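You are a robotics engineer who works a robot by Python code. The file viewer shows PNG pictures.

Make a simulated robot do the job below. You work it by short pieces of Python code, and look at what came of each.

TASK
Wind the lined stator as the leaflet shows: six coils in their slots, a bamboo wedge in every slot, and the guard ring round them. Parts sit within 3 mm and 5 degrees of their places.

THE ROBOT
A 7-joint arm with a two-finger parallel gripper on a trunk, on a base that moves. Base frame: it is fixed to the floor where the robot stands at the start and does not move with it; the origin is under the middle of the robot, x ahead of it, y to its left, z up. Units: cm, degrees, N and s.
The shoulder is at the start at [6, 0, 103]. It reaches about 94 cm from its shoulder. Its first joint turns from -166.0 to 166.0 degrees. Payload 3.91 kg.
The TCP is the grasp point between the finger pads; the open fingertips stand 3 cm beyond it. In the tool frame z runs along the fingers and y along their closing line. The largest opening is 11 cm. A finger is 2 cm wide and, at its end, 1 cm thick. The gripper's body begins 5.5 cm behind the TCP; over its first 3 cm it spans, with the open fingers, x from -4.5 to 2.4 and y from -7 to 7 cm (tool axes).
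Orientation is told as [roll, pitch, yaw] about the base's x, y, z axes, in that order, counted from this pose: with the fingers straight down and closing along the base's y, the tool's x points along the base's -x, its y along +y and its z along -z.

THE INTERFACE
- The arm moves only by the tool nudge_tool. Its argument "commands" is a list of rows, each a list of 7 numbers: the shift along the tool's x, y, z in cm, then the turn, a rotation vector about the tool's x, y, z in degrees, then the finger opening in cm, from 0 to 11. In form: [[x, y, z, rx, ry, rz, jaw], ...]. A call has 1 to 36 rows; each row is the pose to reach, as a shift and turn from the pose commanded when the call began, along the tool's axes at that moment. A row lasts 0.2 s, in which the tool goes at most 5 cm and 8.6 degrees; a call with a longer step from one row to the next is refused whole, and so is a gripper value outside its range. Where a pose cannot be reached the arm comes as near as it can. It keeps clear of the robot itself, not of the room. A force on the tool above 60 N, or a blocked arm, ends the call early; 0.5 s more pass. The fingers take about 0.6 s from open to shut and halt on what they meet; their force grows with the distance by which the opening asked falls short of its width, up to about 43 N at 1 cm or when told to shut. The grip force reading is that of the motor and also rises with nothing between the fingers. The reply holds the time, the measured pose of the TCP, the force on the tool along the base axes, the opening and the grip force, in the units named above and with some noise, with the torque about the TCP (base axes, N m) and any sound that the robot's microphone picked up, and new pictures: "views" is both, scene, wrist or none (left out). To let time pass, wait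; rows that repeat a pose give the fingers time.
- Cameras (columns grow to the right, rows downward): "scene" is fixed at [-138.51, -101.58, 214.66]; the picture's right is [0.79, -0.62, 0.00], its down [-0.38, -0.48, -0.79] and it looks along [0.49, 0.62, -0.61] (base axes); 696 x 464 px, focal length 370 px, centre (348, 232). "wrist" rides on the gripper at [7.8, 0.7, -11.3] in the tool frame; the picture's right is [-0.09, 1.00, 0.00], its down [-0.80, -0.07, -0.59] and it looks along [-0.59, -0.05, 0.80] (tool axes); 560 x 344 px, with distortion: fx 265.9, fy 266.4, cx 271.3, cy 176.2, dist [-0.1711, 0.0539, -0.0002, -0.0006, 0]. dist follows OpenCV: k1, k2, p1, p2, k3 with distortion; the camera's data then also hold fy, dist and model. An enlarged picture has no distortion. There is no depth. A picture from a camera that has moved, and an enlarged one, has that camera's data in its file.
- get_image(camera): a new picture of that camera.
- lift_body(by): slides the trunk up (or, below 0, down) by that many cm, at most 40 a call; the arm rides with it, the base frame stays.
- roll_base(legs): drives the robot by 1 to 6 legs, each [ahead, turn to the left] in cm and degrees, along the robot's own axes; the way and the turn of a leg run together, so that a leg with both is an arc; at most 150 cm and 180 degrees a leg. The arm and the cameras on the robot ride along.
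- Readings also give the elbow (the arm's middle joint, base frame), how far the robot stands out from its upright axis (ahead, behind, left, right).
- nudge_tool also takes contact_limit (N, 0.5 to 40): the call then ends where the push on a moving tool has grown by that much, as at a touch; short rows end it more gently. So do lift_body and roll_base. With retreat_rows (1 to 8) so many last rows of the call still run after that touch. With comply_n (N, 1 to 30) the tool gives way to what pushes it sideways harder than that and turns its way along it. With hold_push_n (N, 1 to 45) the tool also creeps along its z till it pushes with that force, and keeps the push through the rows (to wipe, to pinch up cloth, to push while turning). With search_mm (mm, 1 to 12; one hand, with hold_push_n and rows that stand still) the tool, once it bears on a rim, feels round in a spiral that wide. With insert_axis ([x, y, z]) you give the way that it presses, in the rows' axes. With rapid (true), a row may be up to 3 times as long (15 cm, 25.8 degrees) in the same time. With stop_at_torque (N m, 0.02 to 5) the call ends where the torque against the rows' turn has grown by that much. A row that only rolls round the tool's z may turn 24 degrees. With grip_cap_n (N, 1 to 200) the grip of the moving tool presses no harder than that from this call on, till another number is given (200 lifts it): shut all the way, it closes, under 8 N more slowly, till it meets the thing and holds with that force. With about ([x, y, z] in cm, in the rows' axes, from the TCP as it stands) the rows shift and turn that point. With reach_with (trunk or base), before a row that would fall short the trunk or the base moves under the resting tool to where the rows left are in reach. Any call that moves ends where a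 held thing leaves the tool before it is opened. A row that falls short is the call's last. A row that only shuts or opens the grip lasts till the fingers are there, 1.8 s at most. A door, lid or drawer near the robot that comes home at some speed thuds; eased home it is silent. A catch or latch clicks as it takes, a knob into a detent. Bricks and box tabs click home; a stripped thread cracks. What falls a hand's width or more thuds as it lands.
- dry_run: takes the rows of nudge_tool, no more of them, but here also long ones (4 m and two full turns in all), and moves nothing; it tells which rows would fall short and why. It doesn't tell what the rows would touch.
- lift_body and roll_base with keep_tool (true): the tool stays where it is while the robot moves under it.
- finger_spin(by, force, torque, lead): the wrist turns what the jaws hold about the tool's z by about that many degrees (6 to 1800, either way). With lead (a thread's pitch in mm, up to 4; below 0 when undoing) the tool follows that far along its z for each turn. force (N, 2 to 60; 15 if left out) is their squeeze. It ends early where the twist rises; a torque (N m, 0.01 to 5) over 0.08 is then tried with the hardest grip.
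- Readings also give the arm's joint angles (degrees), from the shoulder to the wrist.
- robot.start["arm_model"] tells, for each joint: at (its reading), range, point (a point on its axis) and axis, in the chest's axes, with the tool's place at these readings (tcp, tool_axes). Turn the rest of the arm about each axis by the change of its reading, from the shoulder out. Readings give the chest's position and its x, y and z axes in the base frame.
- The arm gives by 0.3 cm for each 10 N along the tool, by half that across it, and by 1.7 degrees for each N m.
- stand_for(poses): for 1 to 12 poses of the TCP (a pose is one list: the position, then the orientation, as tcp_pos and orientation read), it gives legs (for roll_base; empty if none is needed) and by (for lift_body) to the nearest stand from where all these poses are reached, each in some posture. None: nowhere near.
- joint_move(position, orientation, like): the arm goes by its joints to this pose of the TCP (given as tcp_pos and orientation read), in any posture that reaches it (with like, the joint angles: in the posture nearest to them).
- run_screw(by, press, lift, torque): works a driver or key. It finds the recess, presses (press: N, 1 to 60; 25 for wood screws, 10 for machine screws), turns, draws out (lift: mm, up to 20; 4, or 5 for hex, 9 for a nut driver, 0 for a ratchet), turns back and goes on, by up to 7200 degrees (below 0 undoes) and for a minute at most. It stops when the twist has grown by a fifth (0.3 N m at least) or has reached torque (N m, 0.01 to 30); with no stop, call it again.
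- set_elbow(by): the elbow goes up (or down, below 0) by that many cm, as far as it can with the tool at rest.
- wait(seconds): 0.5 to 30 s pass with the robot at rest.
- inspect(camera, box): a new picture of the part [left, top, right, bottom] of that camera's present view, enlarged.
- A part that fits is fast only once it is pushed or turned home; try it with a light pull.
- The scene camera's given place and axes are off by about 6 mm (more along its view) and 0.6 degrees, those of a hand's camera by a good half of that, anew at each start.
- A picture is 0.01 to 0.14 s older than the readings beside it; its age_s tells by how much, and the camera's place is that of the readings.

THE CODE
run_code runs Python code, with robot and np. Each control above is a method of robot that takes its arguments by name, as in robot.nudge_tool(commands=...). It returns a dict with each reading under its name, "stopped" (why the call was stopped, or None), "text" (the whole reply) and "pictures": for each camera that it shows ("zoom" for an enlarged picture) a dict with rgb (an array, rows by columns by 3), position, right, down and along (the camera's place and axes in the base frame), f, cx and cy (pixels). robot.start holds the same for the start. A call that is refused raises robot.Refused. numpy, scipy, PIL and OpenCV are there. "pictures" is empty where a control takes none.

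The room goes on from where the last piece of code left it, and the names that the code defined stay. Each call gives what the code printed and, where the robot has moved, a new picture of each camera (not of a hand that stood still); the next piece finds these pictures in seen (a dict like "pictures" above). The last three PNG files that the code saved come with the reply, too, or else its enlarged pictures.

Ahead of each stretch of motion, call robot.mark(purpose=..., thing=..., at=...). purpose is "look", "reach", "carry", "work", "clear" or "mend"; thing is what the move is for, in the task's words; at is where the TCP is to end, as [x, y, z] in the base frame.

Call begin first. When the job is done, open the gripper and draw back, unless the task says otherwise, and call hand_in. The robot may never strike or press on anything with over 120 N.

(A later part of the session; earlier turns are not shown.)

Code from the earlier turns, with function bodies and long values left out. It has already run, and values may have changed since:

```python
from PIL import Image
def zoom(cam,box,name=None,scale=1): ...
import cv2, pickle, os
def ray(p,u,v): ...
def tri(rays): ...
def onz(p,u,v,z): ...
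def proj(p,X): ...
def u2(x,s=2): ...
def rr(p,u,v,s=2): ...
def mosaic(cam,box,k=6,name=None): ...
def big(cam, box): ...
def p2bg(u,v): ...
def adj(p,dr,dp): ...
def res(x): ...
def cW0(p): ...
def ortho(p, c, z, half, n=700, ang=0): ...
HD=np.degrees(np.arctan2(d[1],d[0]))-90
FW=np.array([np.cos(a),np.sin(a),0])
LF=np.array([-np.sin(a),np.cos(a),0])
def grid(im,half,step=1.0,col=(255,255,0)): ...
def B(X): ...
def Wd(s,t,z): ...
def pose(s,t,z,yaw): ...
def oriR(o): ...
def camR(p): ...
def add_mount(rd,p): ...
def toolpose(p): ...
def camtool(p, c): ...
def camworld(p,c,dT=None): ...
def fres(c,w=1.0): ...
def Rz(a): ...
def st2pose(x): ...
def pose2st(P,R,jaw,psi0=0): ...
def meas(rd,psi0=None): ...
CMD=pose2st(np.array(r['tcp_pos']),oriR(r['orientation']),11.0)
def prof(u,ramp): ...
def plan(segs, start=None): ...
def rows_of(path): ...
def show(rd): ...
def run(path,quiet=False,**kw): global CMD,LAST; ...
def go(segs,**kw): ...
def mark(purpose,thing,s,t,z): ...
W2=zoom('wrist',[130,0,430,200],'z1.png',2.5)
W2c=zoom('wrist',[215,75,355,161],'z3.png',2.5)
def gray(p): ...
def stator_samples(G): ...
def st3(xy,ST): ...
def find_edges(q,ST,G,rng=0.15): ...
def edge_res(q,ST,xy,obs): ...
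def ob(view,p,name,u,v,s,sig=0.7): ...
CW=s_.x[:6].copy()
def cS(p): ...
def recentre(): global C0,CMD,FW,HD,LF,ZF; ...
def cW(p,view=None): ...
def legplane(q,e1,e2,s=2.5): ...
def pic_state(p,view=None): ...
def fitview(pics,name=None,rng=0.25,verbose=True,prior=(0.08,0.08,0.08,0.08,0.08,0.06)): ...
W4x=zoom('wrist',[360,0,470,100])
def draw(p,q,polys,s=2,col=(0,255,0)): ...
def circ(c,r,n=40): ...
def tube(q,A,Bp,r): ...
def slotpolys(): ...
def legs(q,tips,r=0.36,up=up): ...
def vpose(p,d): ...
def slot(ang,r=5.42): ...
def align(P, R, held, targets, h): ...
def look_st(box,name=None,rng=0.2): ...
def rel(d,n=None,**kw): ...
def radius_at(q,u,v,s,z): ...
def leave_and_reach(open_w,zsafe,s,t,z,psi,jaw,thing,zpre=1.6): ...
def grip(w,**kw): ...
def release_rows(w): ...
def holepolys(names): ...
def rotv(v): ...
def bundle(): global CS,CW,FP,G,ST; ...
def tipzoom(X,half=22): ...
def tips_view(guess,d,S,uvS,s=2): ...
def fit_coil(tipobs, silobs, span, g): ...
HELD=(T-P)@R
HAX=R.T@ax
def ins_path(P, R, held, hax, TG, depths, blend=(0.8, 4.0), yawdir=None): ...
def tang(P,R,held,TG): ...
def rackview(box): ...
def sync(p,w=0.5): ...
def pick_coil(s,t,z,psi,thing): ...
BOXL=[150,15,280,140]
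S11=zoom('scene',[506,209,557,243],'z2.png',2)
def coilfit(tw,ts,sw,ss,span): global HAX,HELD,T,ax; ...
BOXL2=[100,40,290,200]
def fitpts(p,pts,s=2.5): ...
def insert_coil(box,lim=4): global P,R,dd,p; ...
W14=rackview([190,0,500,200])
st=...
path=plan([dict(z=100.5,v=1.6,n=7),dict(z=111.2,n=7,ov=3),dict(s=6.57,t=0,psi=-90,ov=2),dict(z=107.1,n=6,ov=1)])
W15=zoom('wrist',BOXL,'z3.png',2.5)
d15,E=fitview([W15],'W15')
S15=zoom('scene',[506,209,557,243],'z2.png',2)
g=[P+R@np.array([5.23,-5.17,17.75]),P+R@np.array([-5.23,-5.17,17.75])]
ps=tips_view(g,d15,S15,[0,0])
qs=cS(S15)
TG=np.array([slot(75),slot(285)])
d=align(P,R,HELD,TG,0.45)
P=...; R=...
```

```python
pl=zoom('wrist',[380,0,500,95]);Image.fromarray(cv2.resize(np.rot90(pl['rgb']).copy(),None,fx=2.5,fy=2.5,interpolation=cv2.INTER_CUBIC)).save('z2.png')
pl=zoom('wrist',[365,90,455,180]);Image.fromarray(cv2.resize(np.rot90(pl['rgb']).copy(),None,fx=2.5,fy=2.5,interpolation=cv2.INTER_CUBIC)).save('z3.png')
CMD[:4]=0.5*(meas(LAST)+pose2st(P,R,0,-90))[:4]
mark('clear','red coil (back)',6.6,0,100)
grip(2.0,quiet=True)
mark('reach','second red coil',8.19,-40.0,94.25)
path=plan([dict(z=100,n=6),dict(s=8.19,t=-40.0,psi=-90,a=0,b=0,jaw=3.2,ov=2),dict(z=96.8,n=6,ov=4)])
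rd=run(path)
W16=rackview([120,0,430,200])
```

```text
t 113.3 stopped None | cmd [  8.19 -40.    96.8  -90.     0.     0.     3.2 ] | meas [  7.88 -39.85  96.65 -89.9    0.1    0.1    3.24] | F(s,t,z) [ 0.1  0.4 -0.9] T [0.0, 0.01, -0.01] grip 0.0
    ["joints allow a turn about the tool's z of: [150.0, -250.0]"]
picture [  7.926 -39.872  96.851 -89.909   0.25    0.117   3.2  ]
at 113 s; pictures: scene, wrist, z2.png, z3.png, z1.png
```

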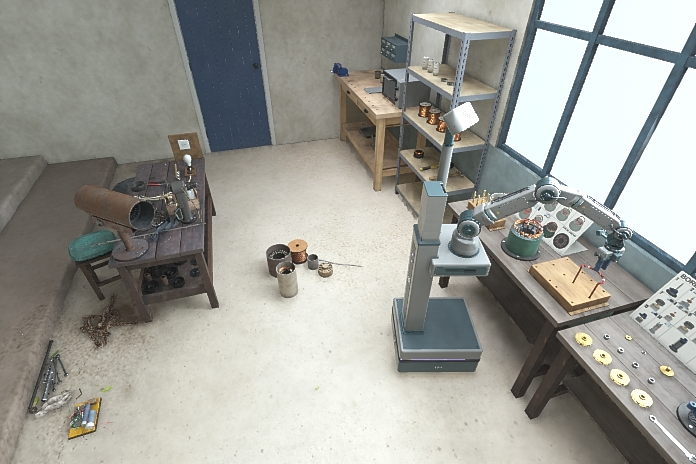

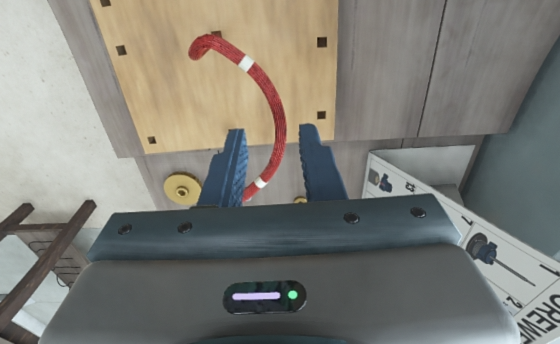

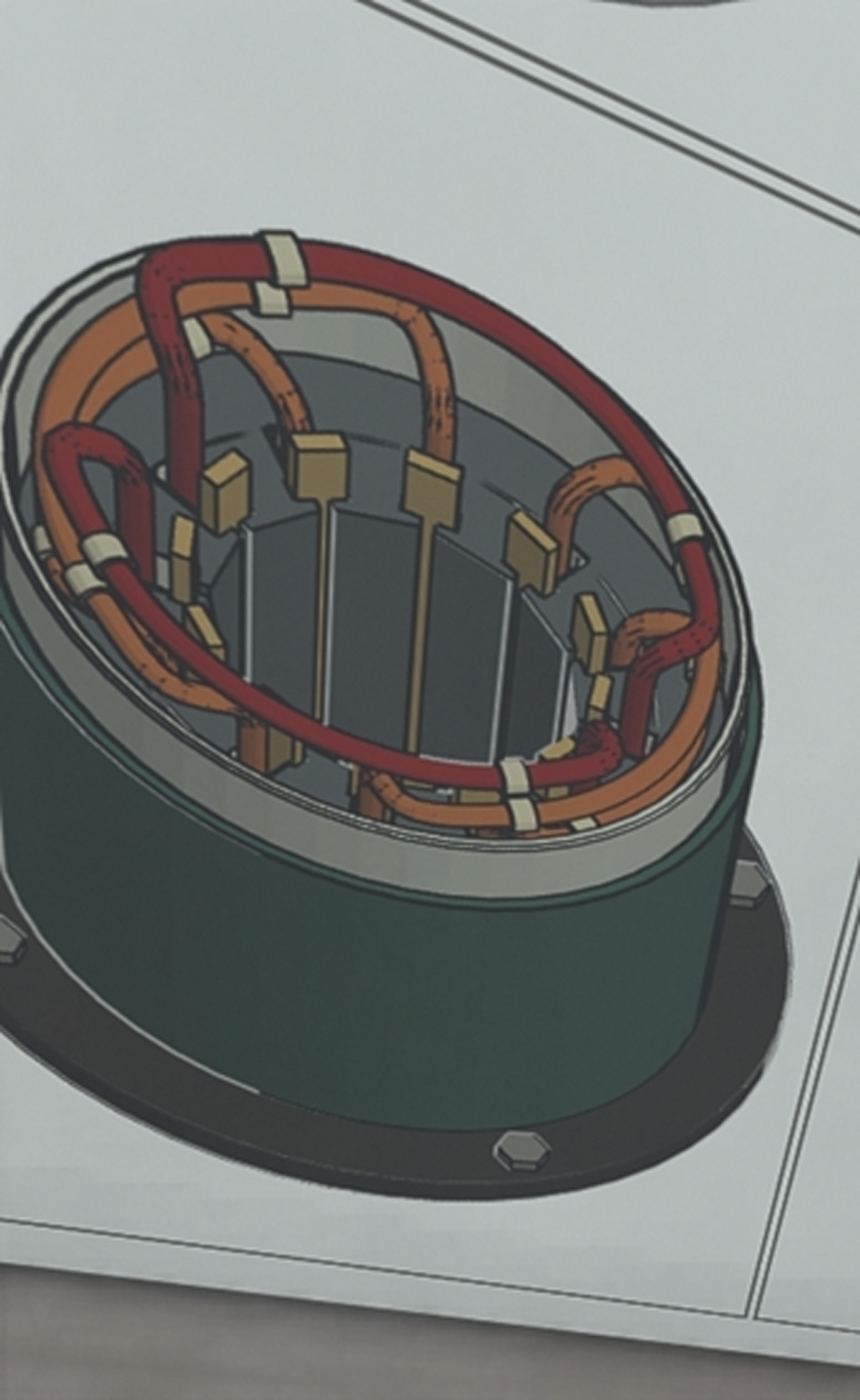

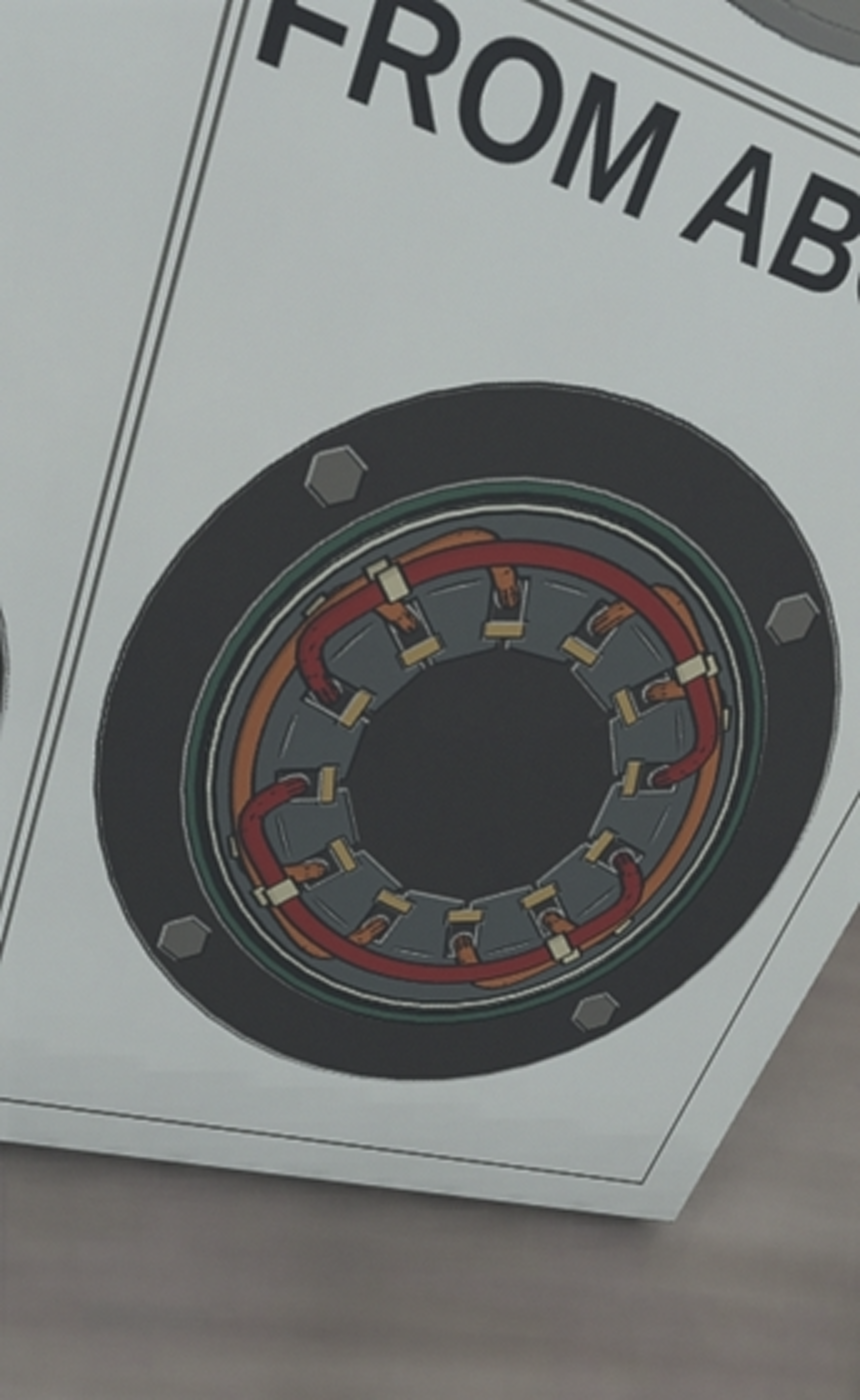

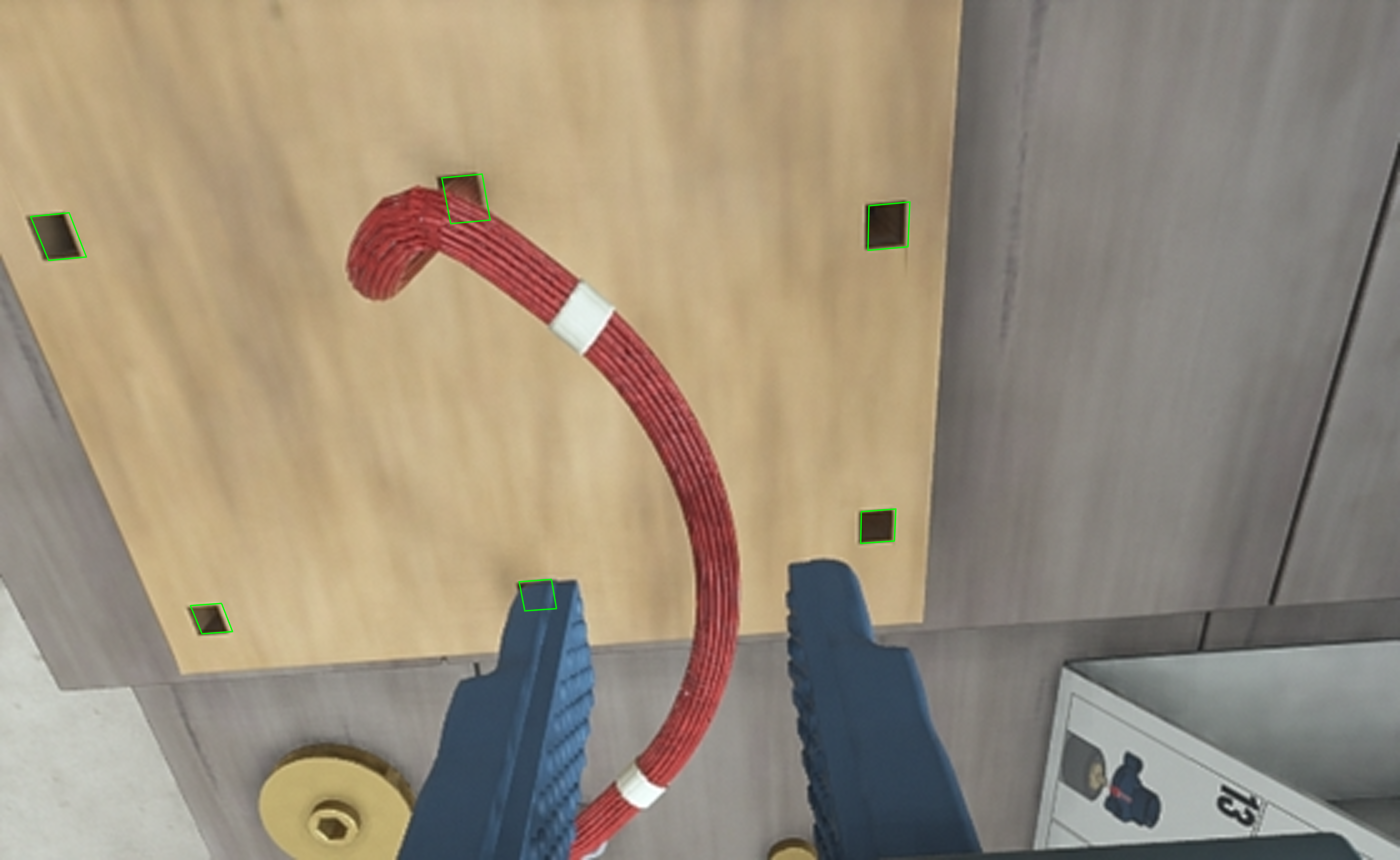

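```python
st=fitpts(W16,[('h2',55,238),('h1',209,620),('h10',886,225.5),('h9',876.5,526),('c_c1',181,673),('c_c3',922,622)])
CMD[:4]=st[:4];CMD[4:6]=0
pick_coil(8.16,-40.0,94.25,-90,'second red coil')
mark('carry','second red coil (front)',-6.6,0,94.8)
path=plan([dict(z=100.5,v=1.6,n=7),dict(z=112,n=9,ov=3),dict(s=-6.57,t=0,psi=90,w=8.3,ov=7),dict(z=107.2,n=6,ov=1)])
print(robot.dry_run(commands=rows_of(path[:36]))['text'],len(path))
print(path[[6,8,10,12,20,28,30]].round(1))
```

```text
fitpts [-0.013 -0.018 -0.029  0.027 -0.016 -0.096] [  7.957 -39.877  96.756 -89.938   0.229   0.111   3.2  ] [-0.2 -0.4 -0.1 -0.   0.7  0.5  0.2  0.6 -0.2 -0.4  0.4  0.2]
t 115.1 stopped None | cmd [  8.16 -40.    94.25 -90.     0.     0.     0.  ] | meas [  8.09 -40.21  94.19 -90.4    0.1   -0.     0.9 ] | F(s,t,z) [0.6 0.4 1.3] T [0.02, -0.02, -0.07] grip 43.3
    ['mean force: [0.3, -0.05, 0.16]', "joints allow a turn about the tool's z of: [150.0, -250.0]"]
every row is in reach 36
[[  8.1 -39.8 103.4 -89.3   0.    0.    0. ]
 [  7.2 -37.3 107.2 -77.7   0.    0.    0. ]
 [  5.8 -33.6 110.9 -61.4   0.    0.    0. ]
 [  4.5 -30.  112.  -45.    0.    0.    0. ]
 [ -0.9 -15.5 112.   20.5   0.    0.    0. ]
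 [ -6.2  -1.1 112.   85.2   0.    0.    0. ]
 [ -6.6   0.  111.9  90.    0.    0.    0. ]]
at 115 s; pictures: scene, wrist
```

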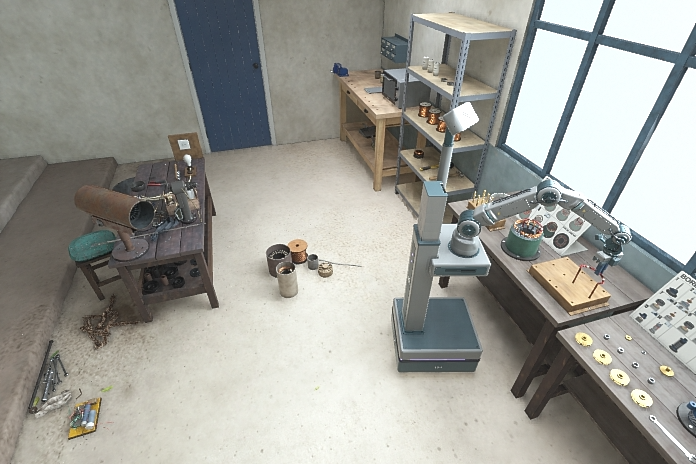

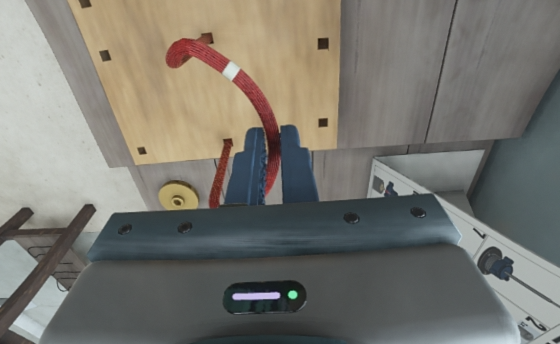

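```python
rd=run(path)
W17=zoom('wrist',BOXL,'z3.png',2.5);d17,E=fitview([W17],'W17');print(pic_state(W17,'W17'))
S17=zoom('scene',[503,209,554,243],'z2.png',2)
P,R=vpose(W17,d17)
g=[P+R@np.array([5.23,-5.12,17.9]),P+R@np.array([-5.23,-5.12,17.9])];print([B(x) for x in g])
ps=tips_view(g,d17,S17,[0,0]);qs=cS(S17)
for p_,X in zip(ps,g): print((proj(camworld(p_,CW,d17),X)+.5)*2-.5,(proj(qs,X)+.5)*2-.5)
```

```text
t 122.7 stopped None | cmd [ -6.57   0.   107.2   90.     0.     0.     0.  ] | meas [ -6.39   0.05 106.97  89.8   -0.2   -0.2    0.89] | F(s,t,z) [ 0.6 -0.2 -2. ] T [0.01, 0.03, -0.02] grip 42.5
    ["joints allow a turn about the tool's z of: [330.0, -80.0]"]
fitview [ 0.049 -0.009  0.036  0.037  0.15   0.005] n [180] rms 0.28
[ -6.415   0.008 107.09   89.743  -0.019  -0.052   0.   ]
[array([-1.324, -5.229, 89.184]), array([-1.277,  5.231, 89.193])]
[[573.423 332.884]] [[772.383 750.556]]
[[558.077 329.198]] [[440.656 447.251]]
at 123 s; pictures: scene, wrist, z3.png, z2.png, z1.png
```

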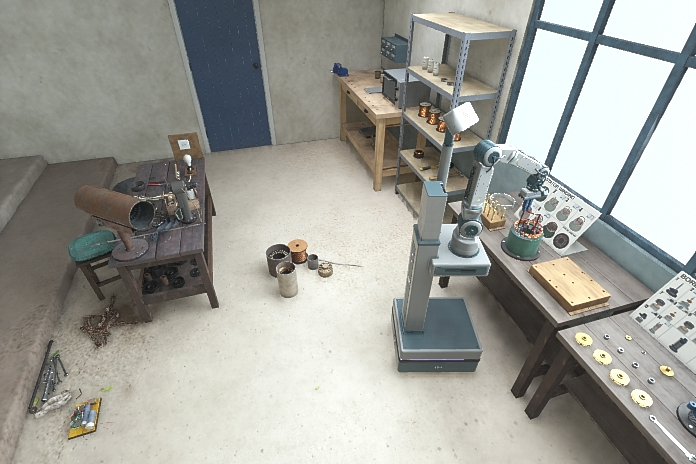

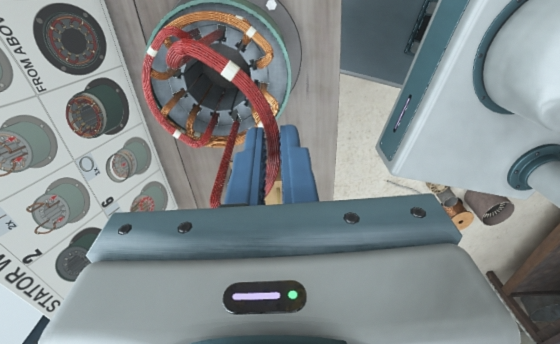

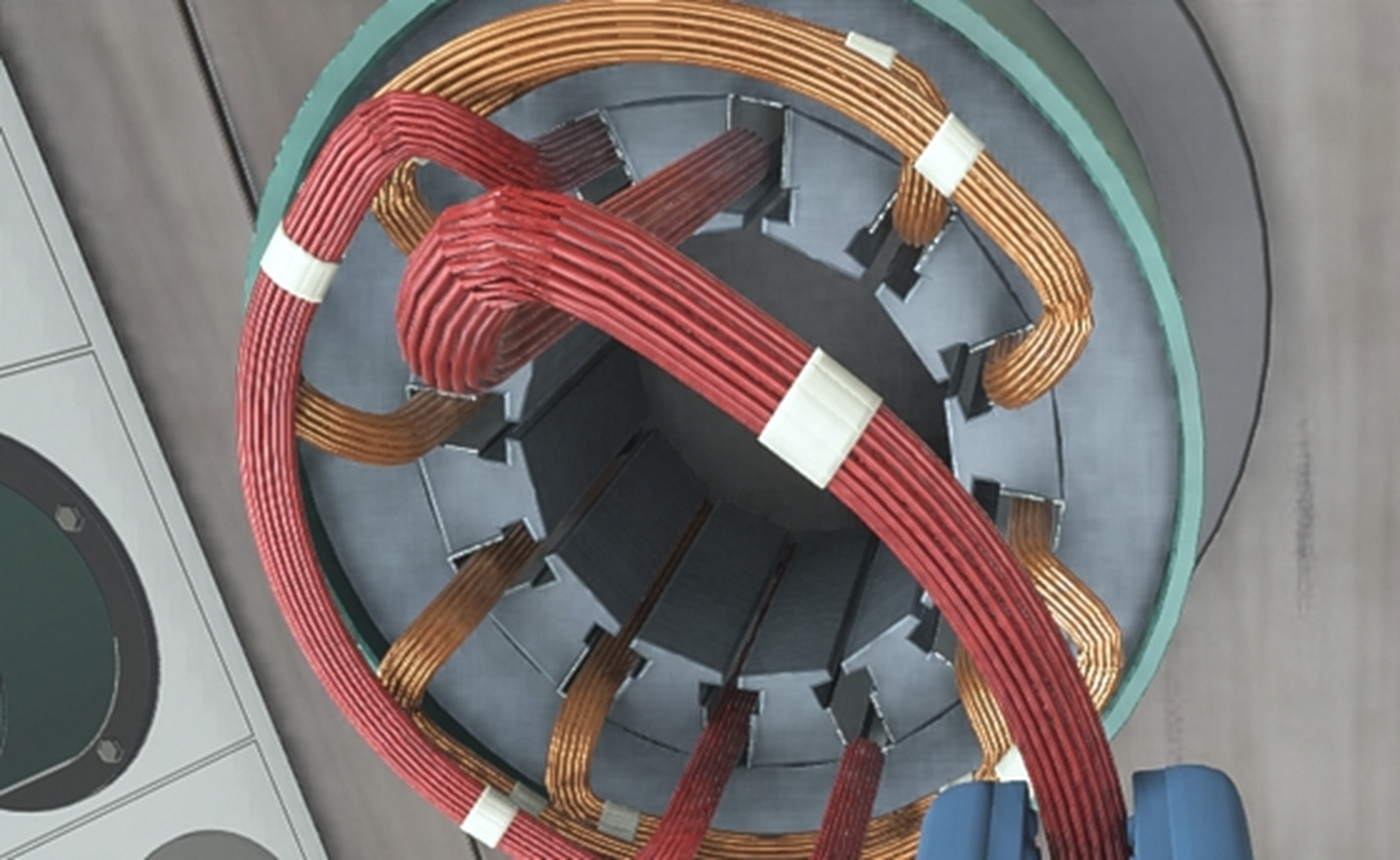

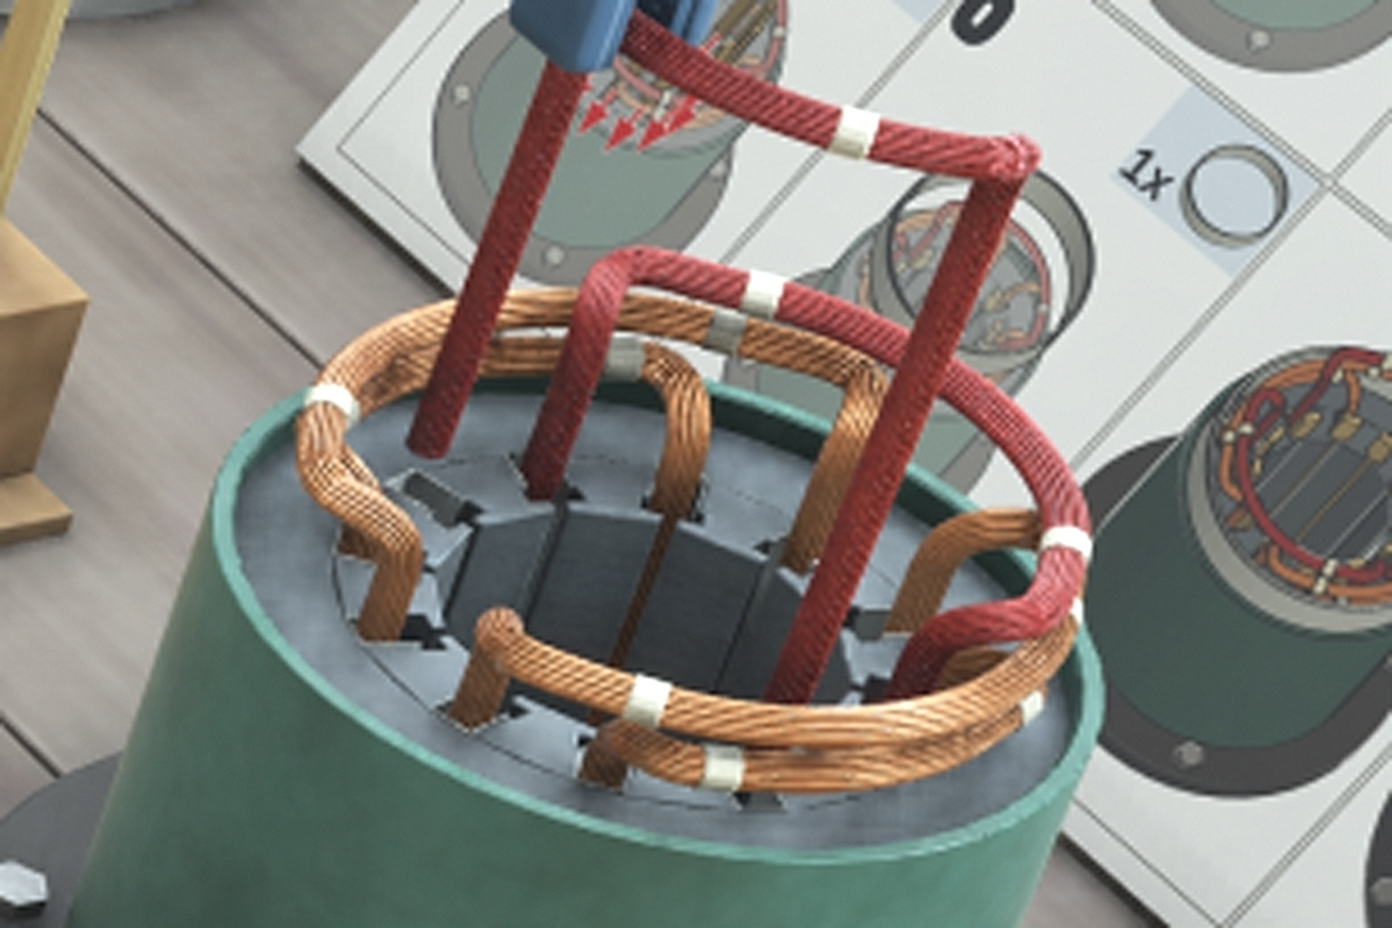

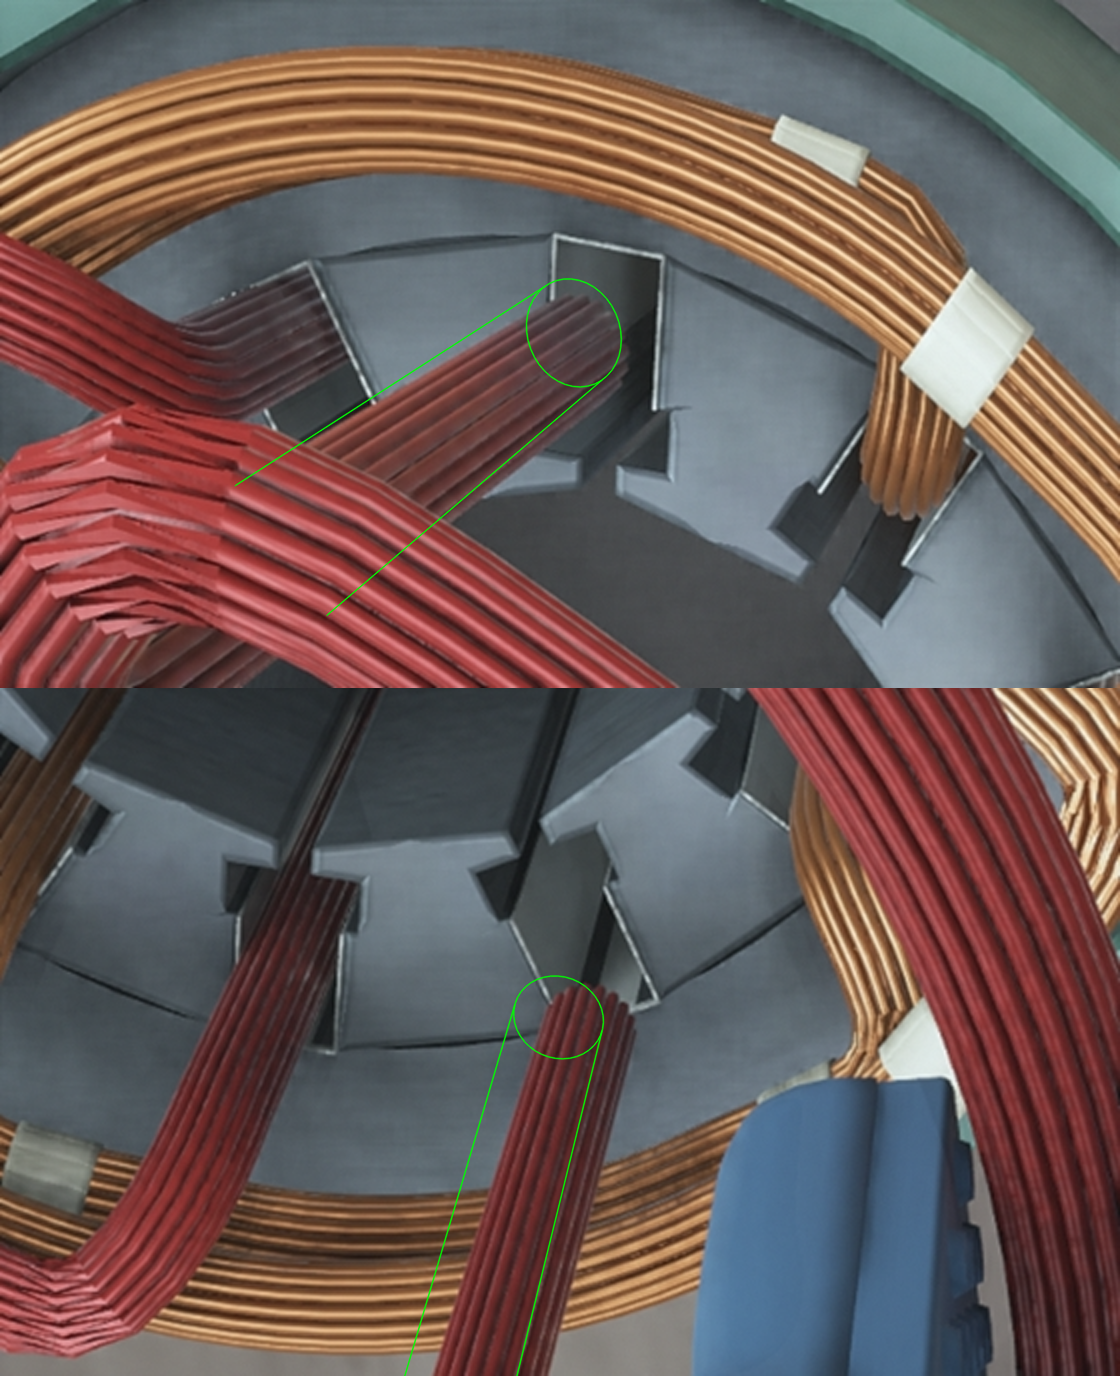

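```python
qa,qb=[camworld(p_,CW,d17) for p_ in ps]
coilfit([(582,349),(590,337)],[None,(426,446)],[[(550,302),(315,445),(618,392),(455,522)],[(541,335),(435,686),(633,352),(549,686)]],[[(768,690),(972,188),(813,690),(1015,195)],[(408,436),(545,72),(447,446),(588,75)]],10.46)
TG=np.array([slot(255),slot(105)])
d=align(P,R,HELD,TG,0.5);print(d)
if np.abs(d[:2]).max()<0.5 and abs(d[3])<3:
    rd=go([rel(d,3)])
    p,dd,P,R=look_st(BOXL);print(tang(P,R,HELD,TG),align(P,R,HELD,TG,0.4),'lean',np.degrees([(R@HAX)@FW,(R@HAX)@LF]))
```

```text
tips [-1.352 -5.095 89.063] [-1.532  5.364 89.14 ] lean(s,t) deg [ 0.508 -0.411] r 0.405 res [ 0.1 -0.1 -0.2  0.3 -0.2  0.4  0.3 -0.2  0.5  0.4  0.4 -0.1 -0.   0.4 -0.7 -0.8 -0.2 -0.4 -0.4 -0.9 -0.4  0.3  0.3]
[[ 5.096 -5.091 18.02 ]
 [-5.361 -4.865 17.953]] [ 0.006 -0.009 -1.   ]
[ 0.038 -0.049 -0.524 -0.982  0.    -0.     0.   ]
t 123.8 stopped None | cmd [ -6.53  -0.05 106.68  89.02   0.    -0.     0.  ] | meas [ -6.34   0.1  106.5   88.6    0.2   -0.     0.89] | F(s,t,z) [-0.9 -0.7 -1.2] T [0.0, 0.05, -0.01] grip 42.9
    ["joints allow a turn about the tool's z of: [260.0, -80.0]"]
fitview [ 0.015 -0.071  0.006  0.198  0.056  0.038] n [178] rms 0.29
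tool [ -6.374  -0.124 106.664  88.655   0.261   0.038   0.   ] tips [array([-1.322, -5.352, 88.671]), array([-1.303,  5.108, 88.73 ])]
[[ 0.092  0.108  0.594]
 [-0.149 -0.063  0.653]] [-0.09   0.113 -0.223  0.104  0.    -0.     0.   ] lean [ 0.223 -0.324]
at 124 s; pictures: scene, wrist, z1.png
```

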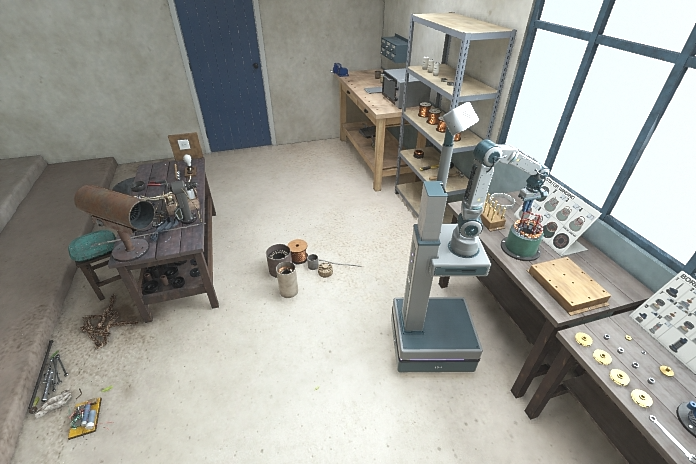

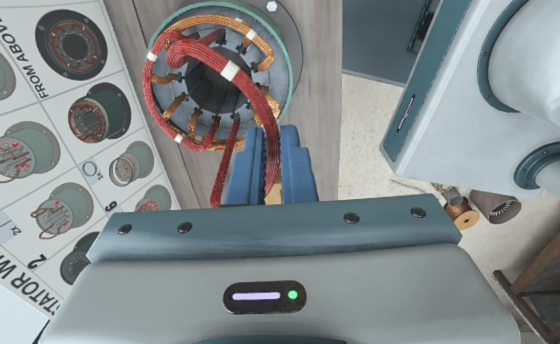

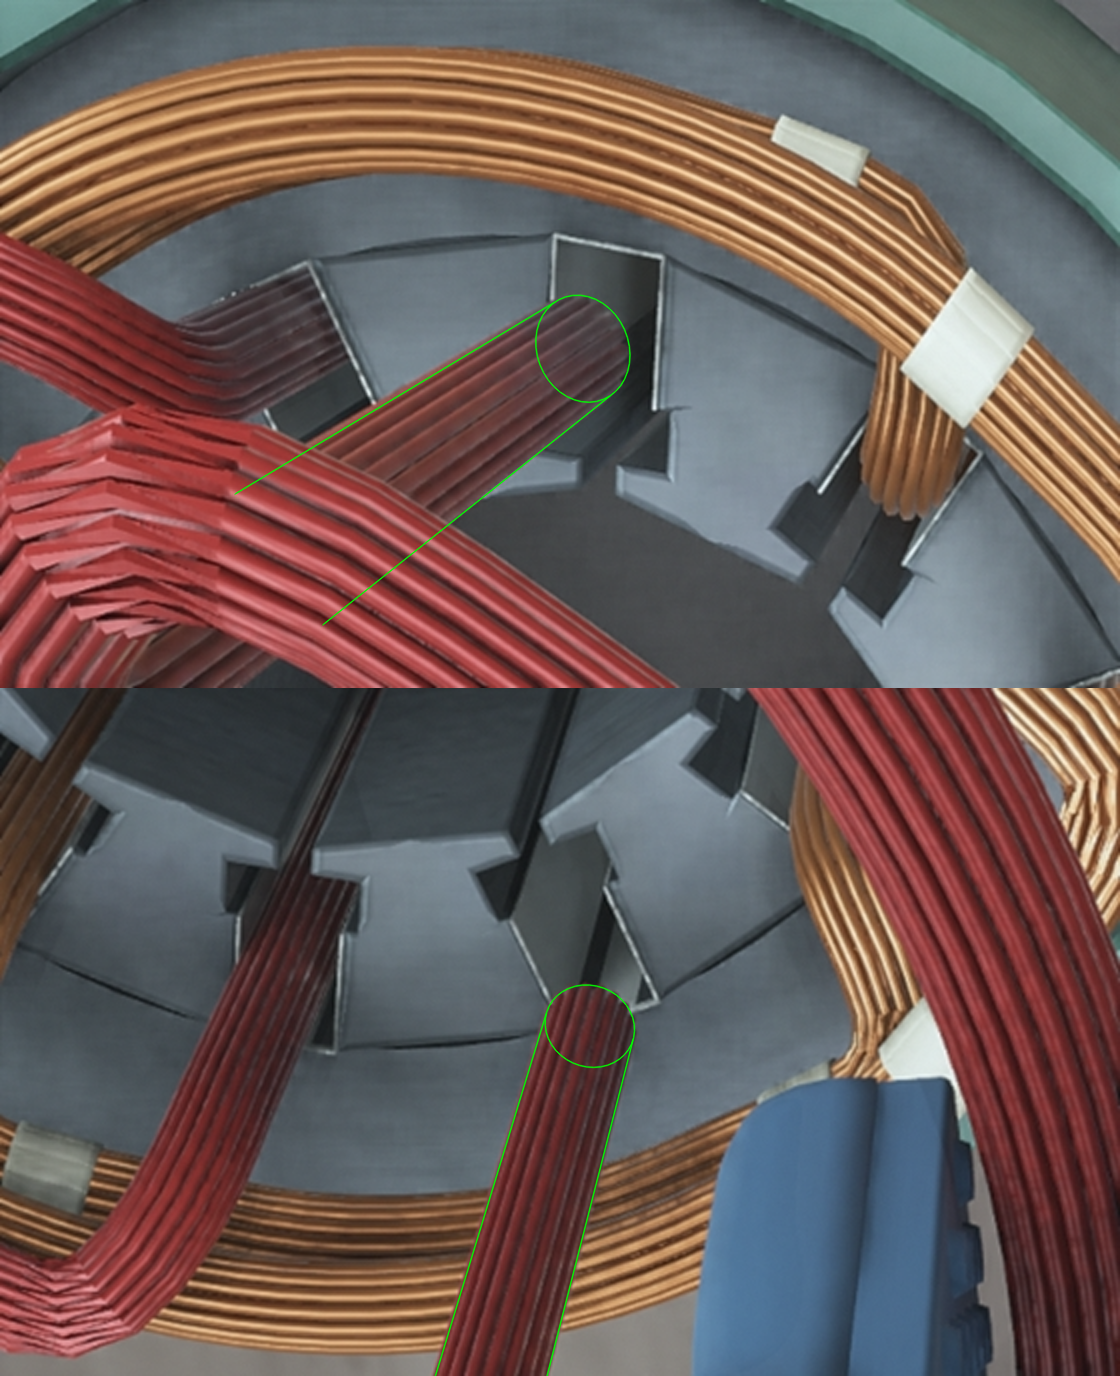

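```python
d=align(P,R,HELD,TG,0.33)
rd=go([rel(d,2)])
p,dd,P,R=look_st(BOXL);e=tang(P,R,HELD,TG);print(e)
if np.abs(e[:,1]).max()<0.09 and np.abs(e[:,0]).max()<0.12: insert_coil(BOXL2)
```

```text
t 124.5 stopped None | cmd [ -6.62   0.06 106.38  89.12   0.    -0.     0.  ] | meas [ -6.49   0.16 106.27  88.7    0.1    0.     0.89] | F(s,t,z) [ 0.3  0.6 -1.6] T [0.03, 0.08, -0.02] grip 42.9
    ["joints allow a turn about the tool's z of: [260.0, -80.0]"]
fitview [ 0.079 -0.033  0.027  0.072  0.243  0.042] n [167] rms 0.29
tool [ -6.425  -0.044 106.449  88.654   0.291   0.144   0.   ] tips [array([-1.364, -5.306, 88.467]), array([-1.345,  5.154, 88.507])]
[[ 0.058  0.055  0.39 ]
 [-0.094 -0.035  0.429]]
t 130.8 stopped stopped in row 29: the force on the tool changed by as much as was asked; the commanded pose now lies on the row's line, as far along as the tool got | cmd [-6.6   0.17 94.97 89.2   0.1   0.5   0.  ] | meas [-6.6   0.17 94.97 89.2   0.1   0.5   0.89] | F(s,t,z) [ 0.6  0.6 -1.9] T [-0.02, 0.01, -0.02] grip 42.6
    ["joints allow a turn about the tool's z of: [260.0, -150.0]", "stopped in row 29: the force on the tool changed by as much as was asked; the commanded pose now lies on the row's line, as far along as the tool got"]
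fitview [ 0.009 -0.018  0.027  0.134  0.155  0.035] n [180] rms 0.29
tool [-6.582  0.083 95.011 89.049  0.083  0.578  0.   ] tips [array([-1.553, -5.279, 77.051]), array([-1.605,  5.181, 77.012])]
[[  0.081  -0.134 -11.027]
 [ -0.      0.21  -11.066]]
at 131 s; pictures: scene, wrist, z1.png, z2.png
```

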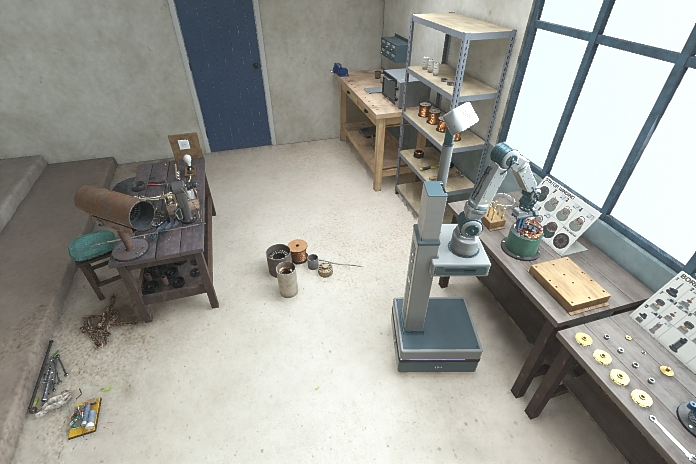

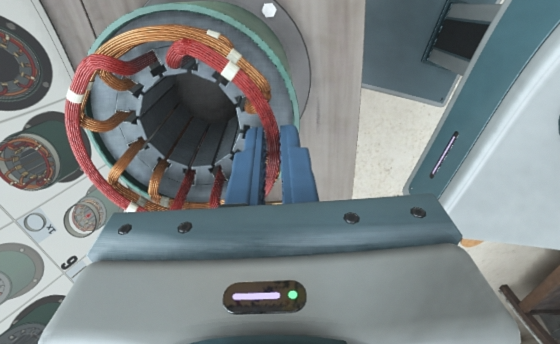

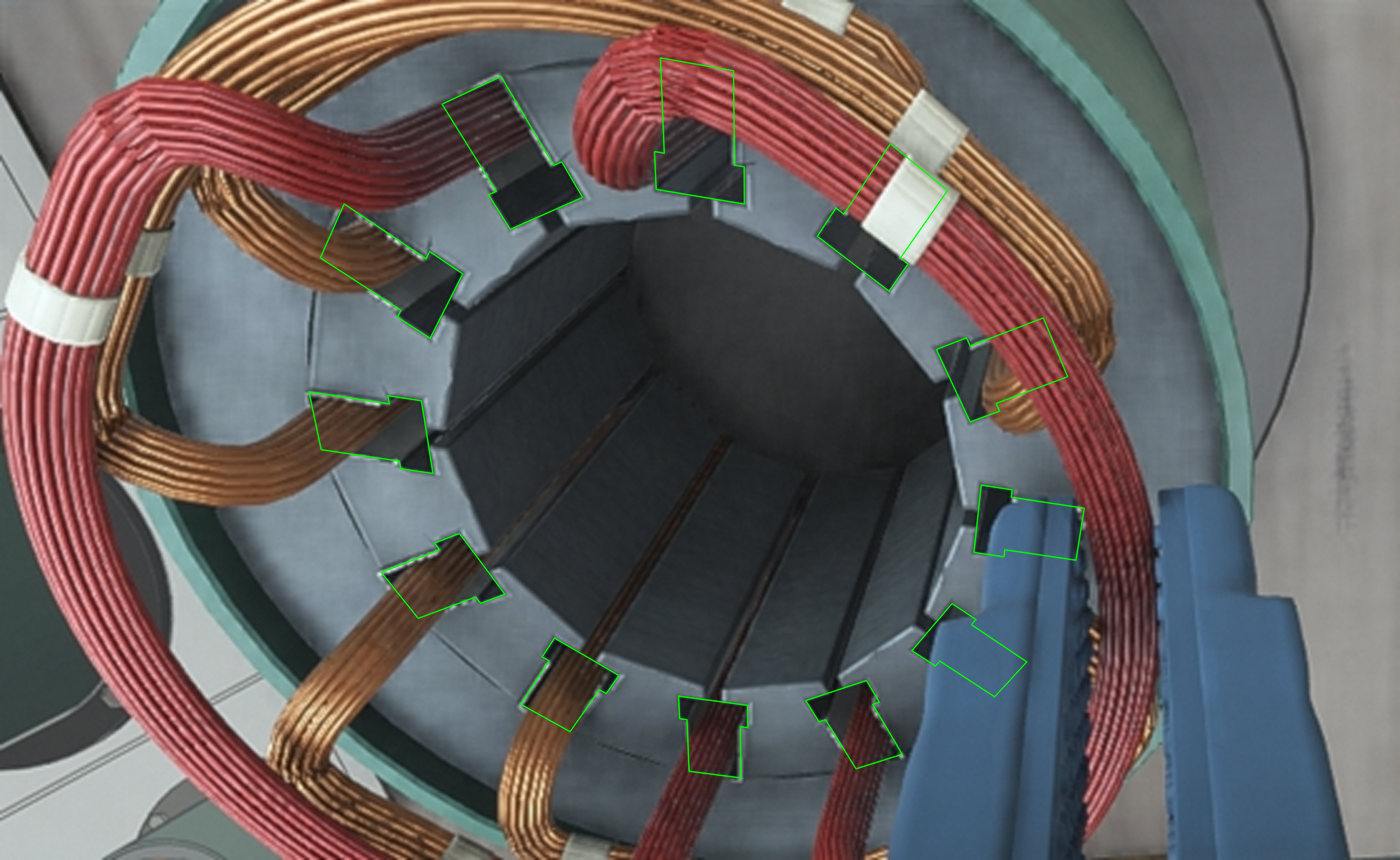

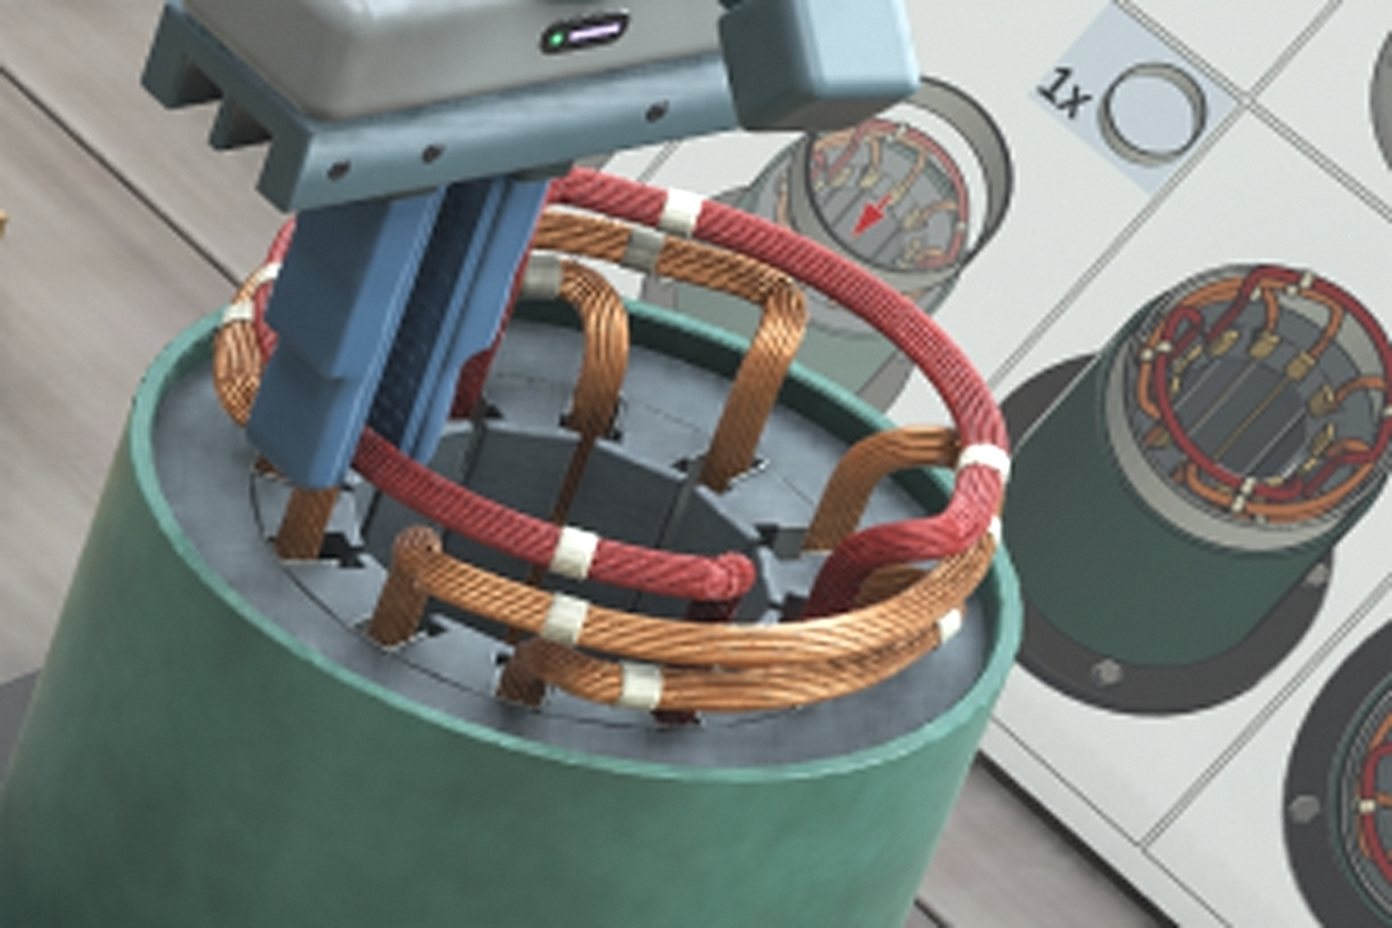

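```python
def onplane(q,u,v,s,axis,val):
    o,d=ray(q,u2(u,s),u2(v,s));return o+d*(val-o[axis])/d[axis]
q=camtool(W2c,CW)
for u,v in [(833,506),(886,499),(925,494),(1000,540),(1044,705),(1133,717),(1178,858)]: print((u,v),onplane(q,u,v,2.5,0,0.97)-[0,1.625,0])
q=camtool(W2,CW)
for u,v in [(888,648),(918,740),(958,845)]: print((u,v),onplane(q,u,v,2.5,0,0.97)-[0,1.625,0])
Image.fromarray(grid(ortho(cW(W4x,'W4'),Wd(-2,25,0),89.07,5,1000,HD),5,0.5)).save('z1.png')
# side view of the shoulders: rectify the rack picture onto vertical planes through the legs
def vert(q,c,dirv,half=3,n=600):
    g=(np.arange(n)-(n-1)/2)*(2*half/n);U,V=np.meshgrid(g,g)
    X=c+U[...,None]*dirv-V[...,None]*np.array([0,0,1.]);uv=proj(q,X.reshape(-1,3)).reshape(n,n,2).astype(np.float32)
    return grid(cv2.remap(q['rgb'],uv[...,0],uv[...,1],cv2.INTER_CUBIC),half,0.5)
S18=zoom('scene',[506,212,557,246])
def er(a): return np.cos(np.radians(a))*FW+np.sin(np.radians(a))*LF
Image.fromarray(np.hstack([vert(cS(S11),slot(135)+[0,0,2],er(135)),vert(cS(S15),slot(165)+[0,0,2],er(165))])).save('z2.png')
Image.fromarray(np.hstack([vert(cS(S17),slot(285)+[0,0,2],er(285)),vert(cS(S17),slot(345)+[0,0,2],er(345))])).save('z3.png')
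```

```text
(833, 506) [0.97  0.088 3.059]
(886, 499) [0.97  0.427 3.101]
(925, 494) [0.97  0.677 3.13 ]
(1000, 540) [0.97  1.052 2.406]
(1044, 705) [0.97  1.014 0.378]
(1133, 717) [0.97  1.462 0.182]
(1178, 858) [ 0.97   1.435 -1.211]
(888, 648) [0.97  1.455 0.166]
(918, 740) [ 0.97   1.421 -1.988]
(958, 845) [ 0.97   1.449 -3.867]
at 131 s; pictures: z1.png, z2.png, z3.png
```

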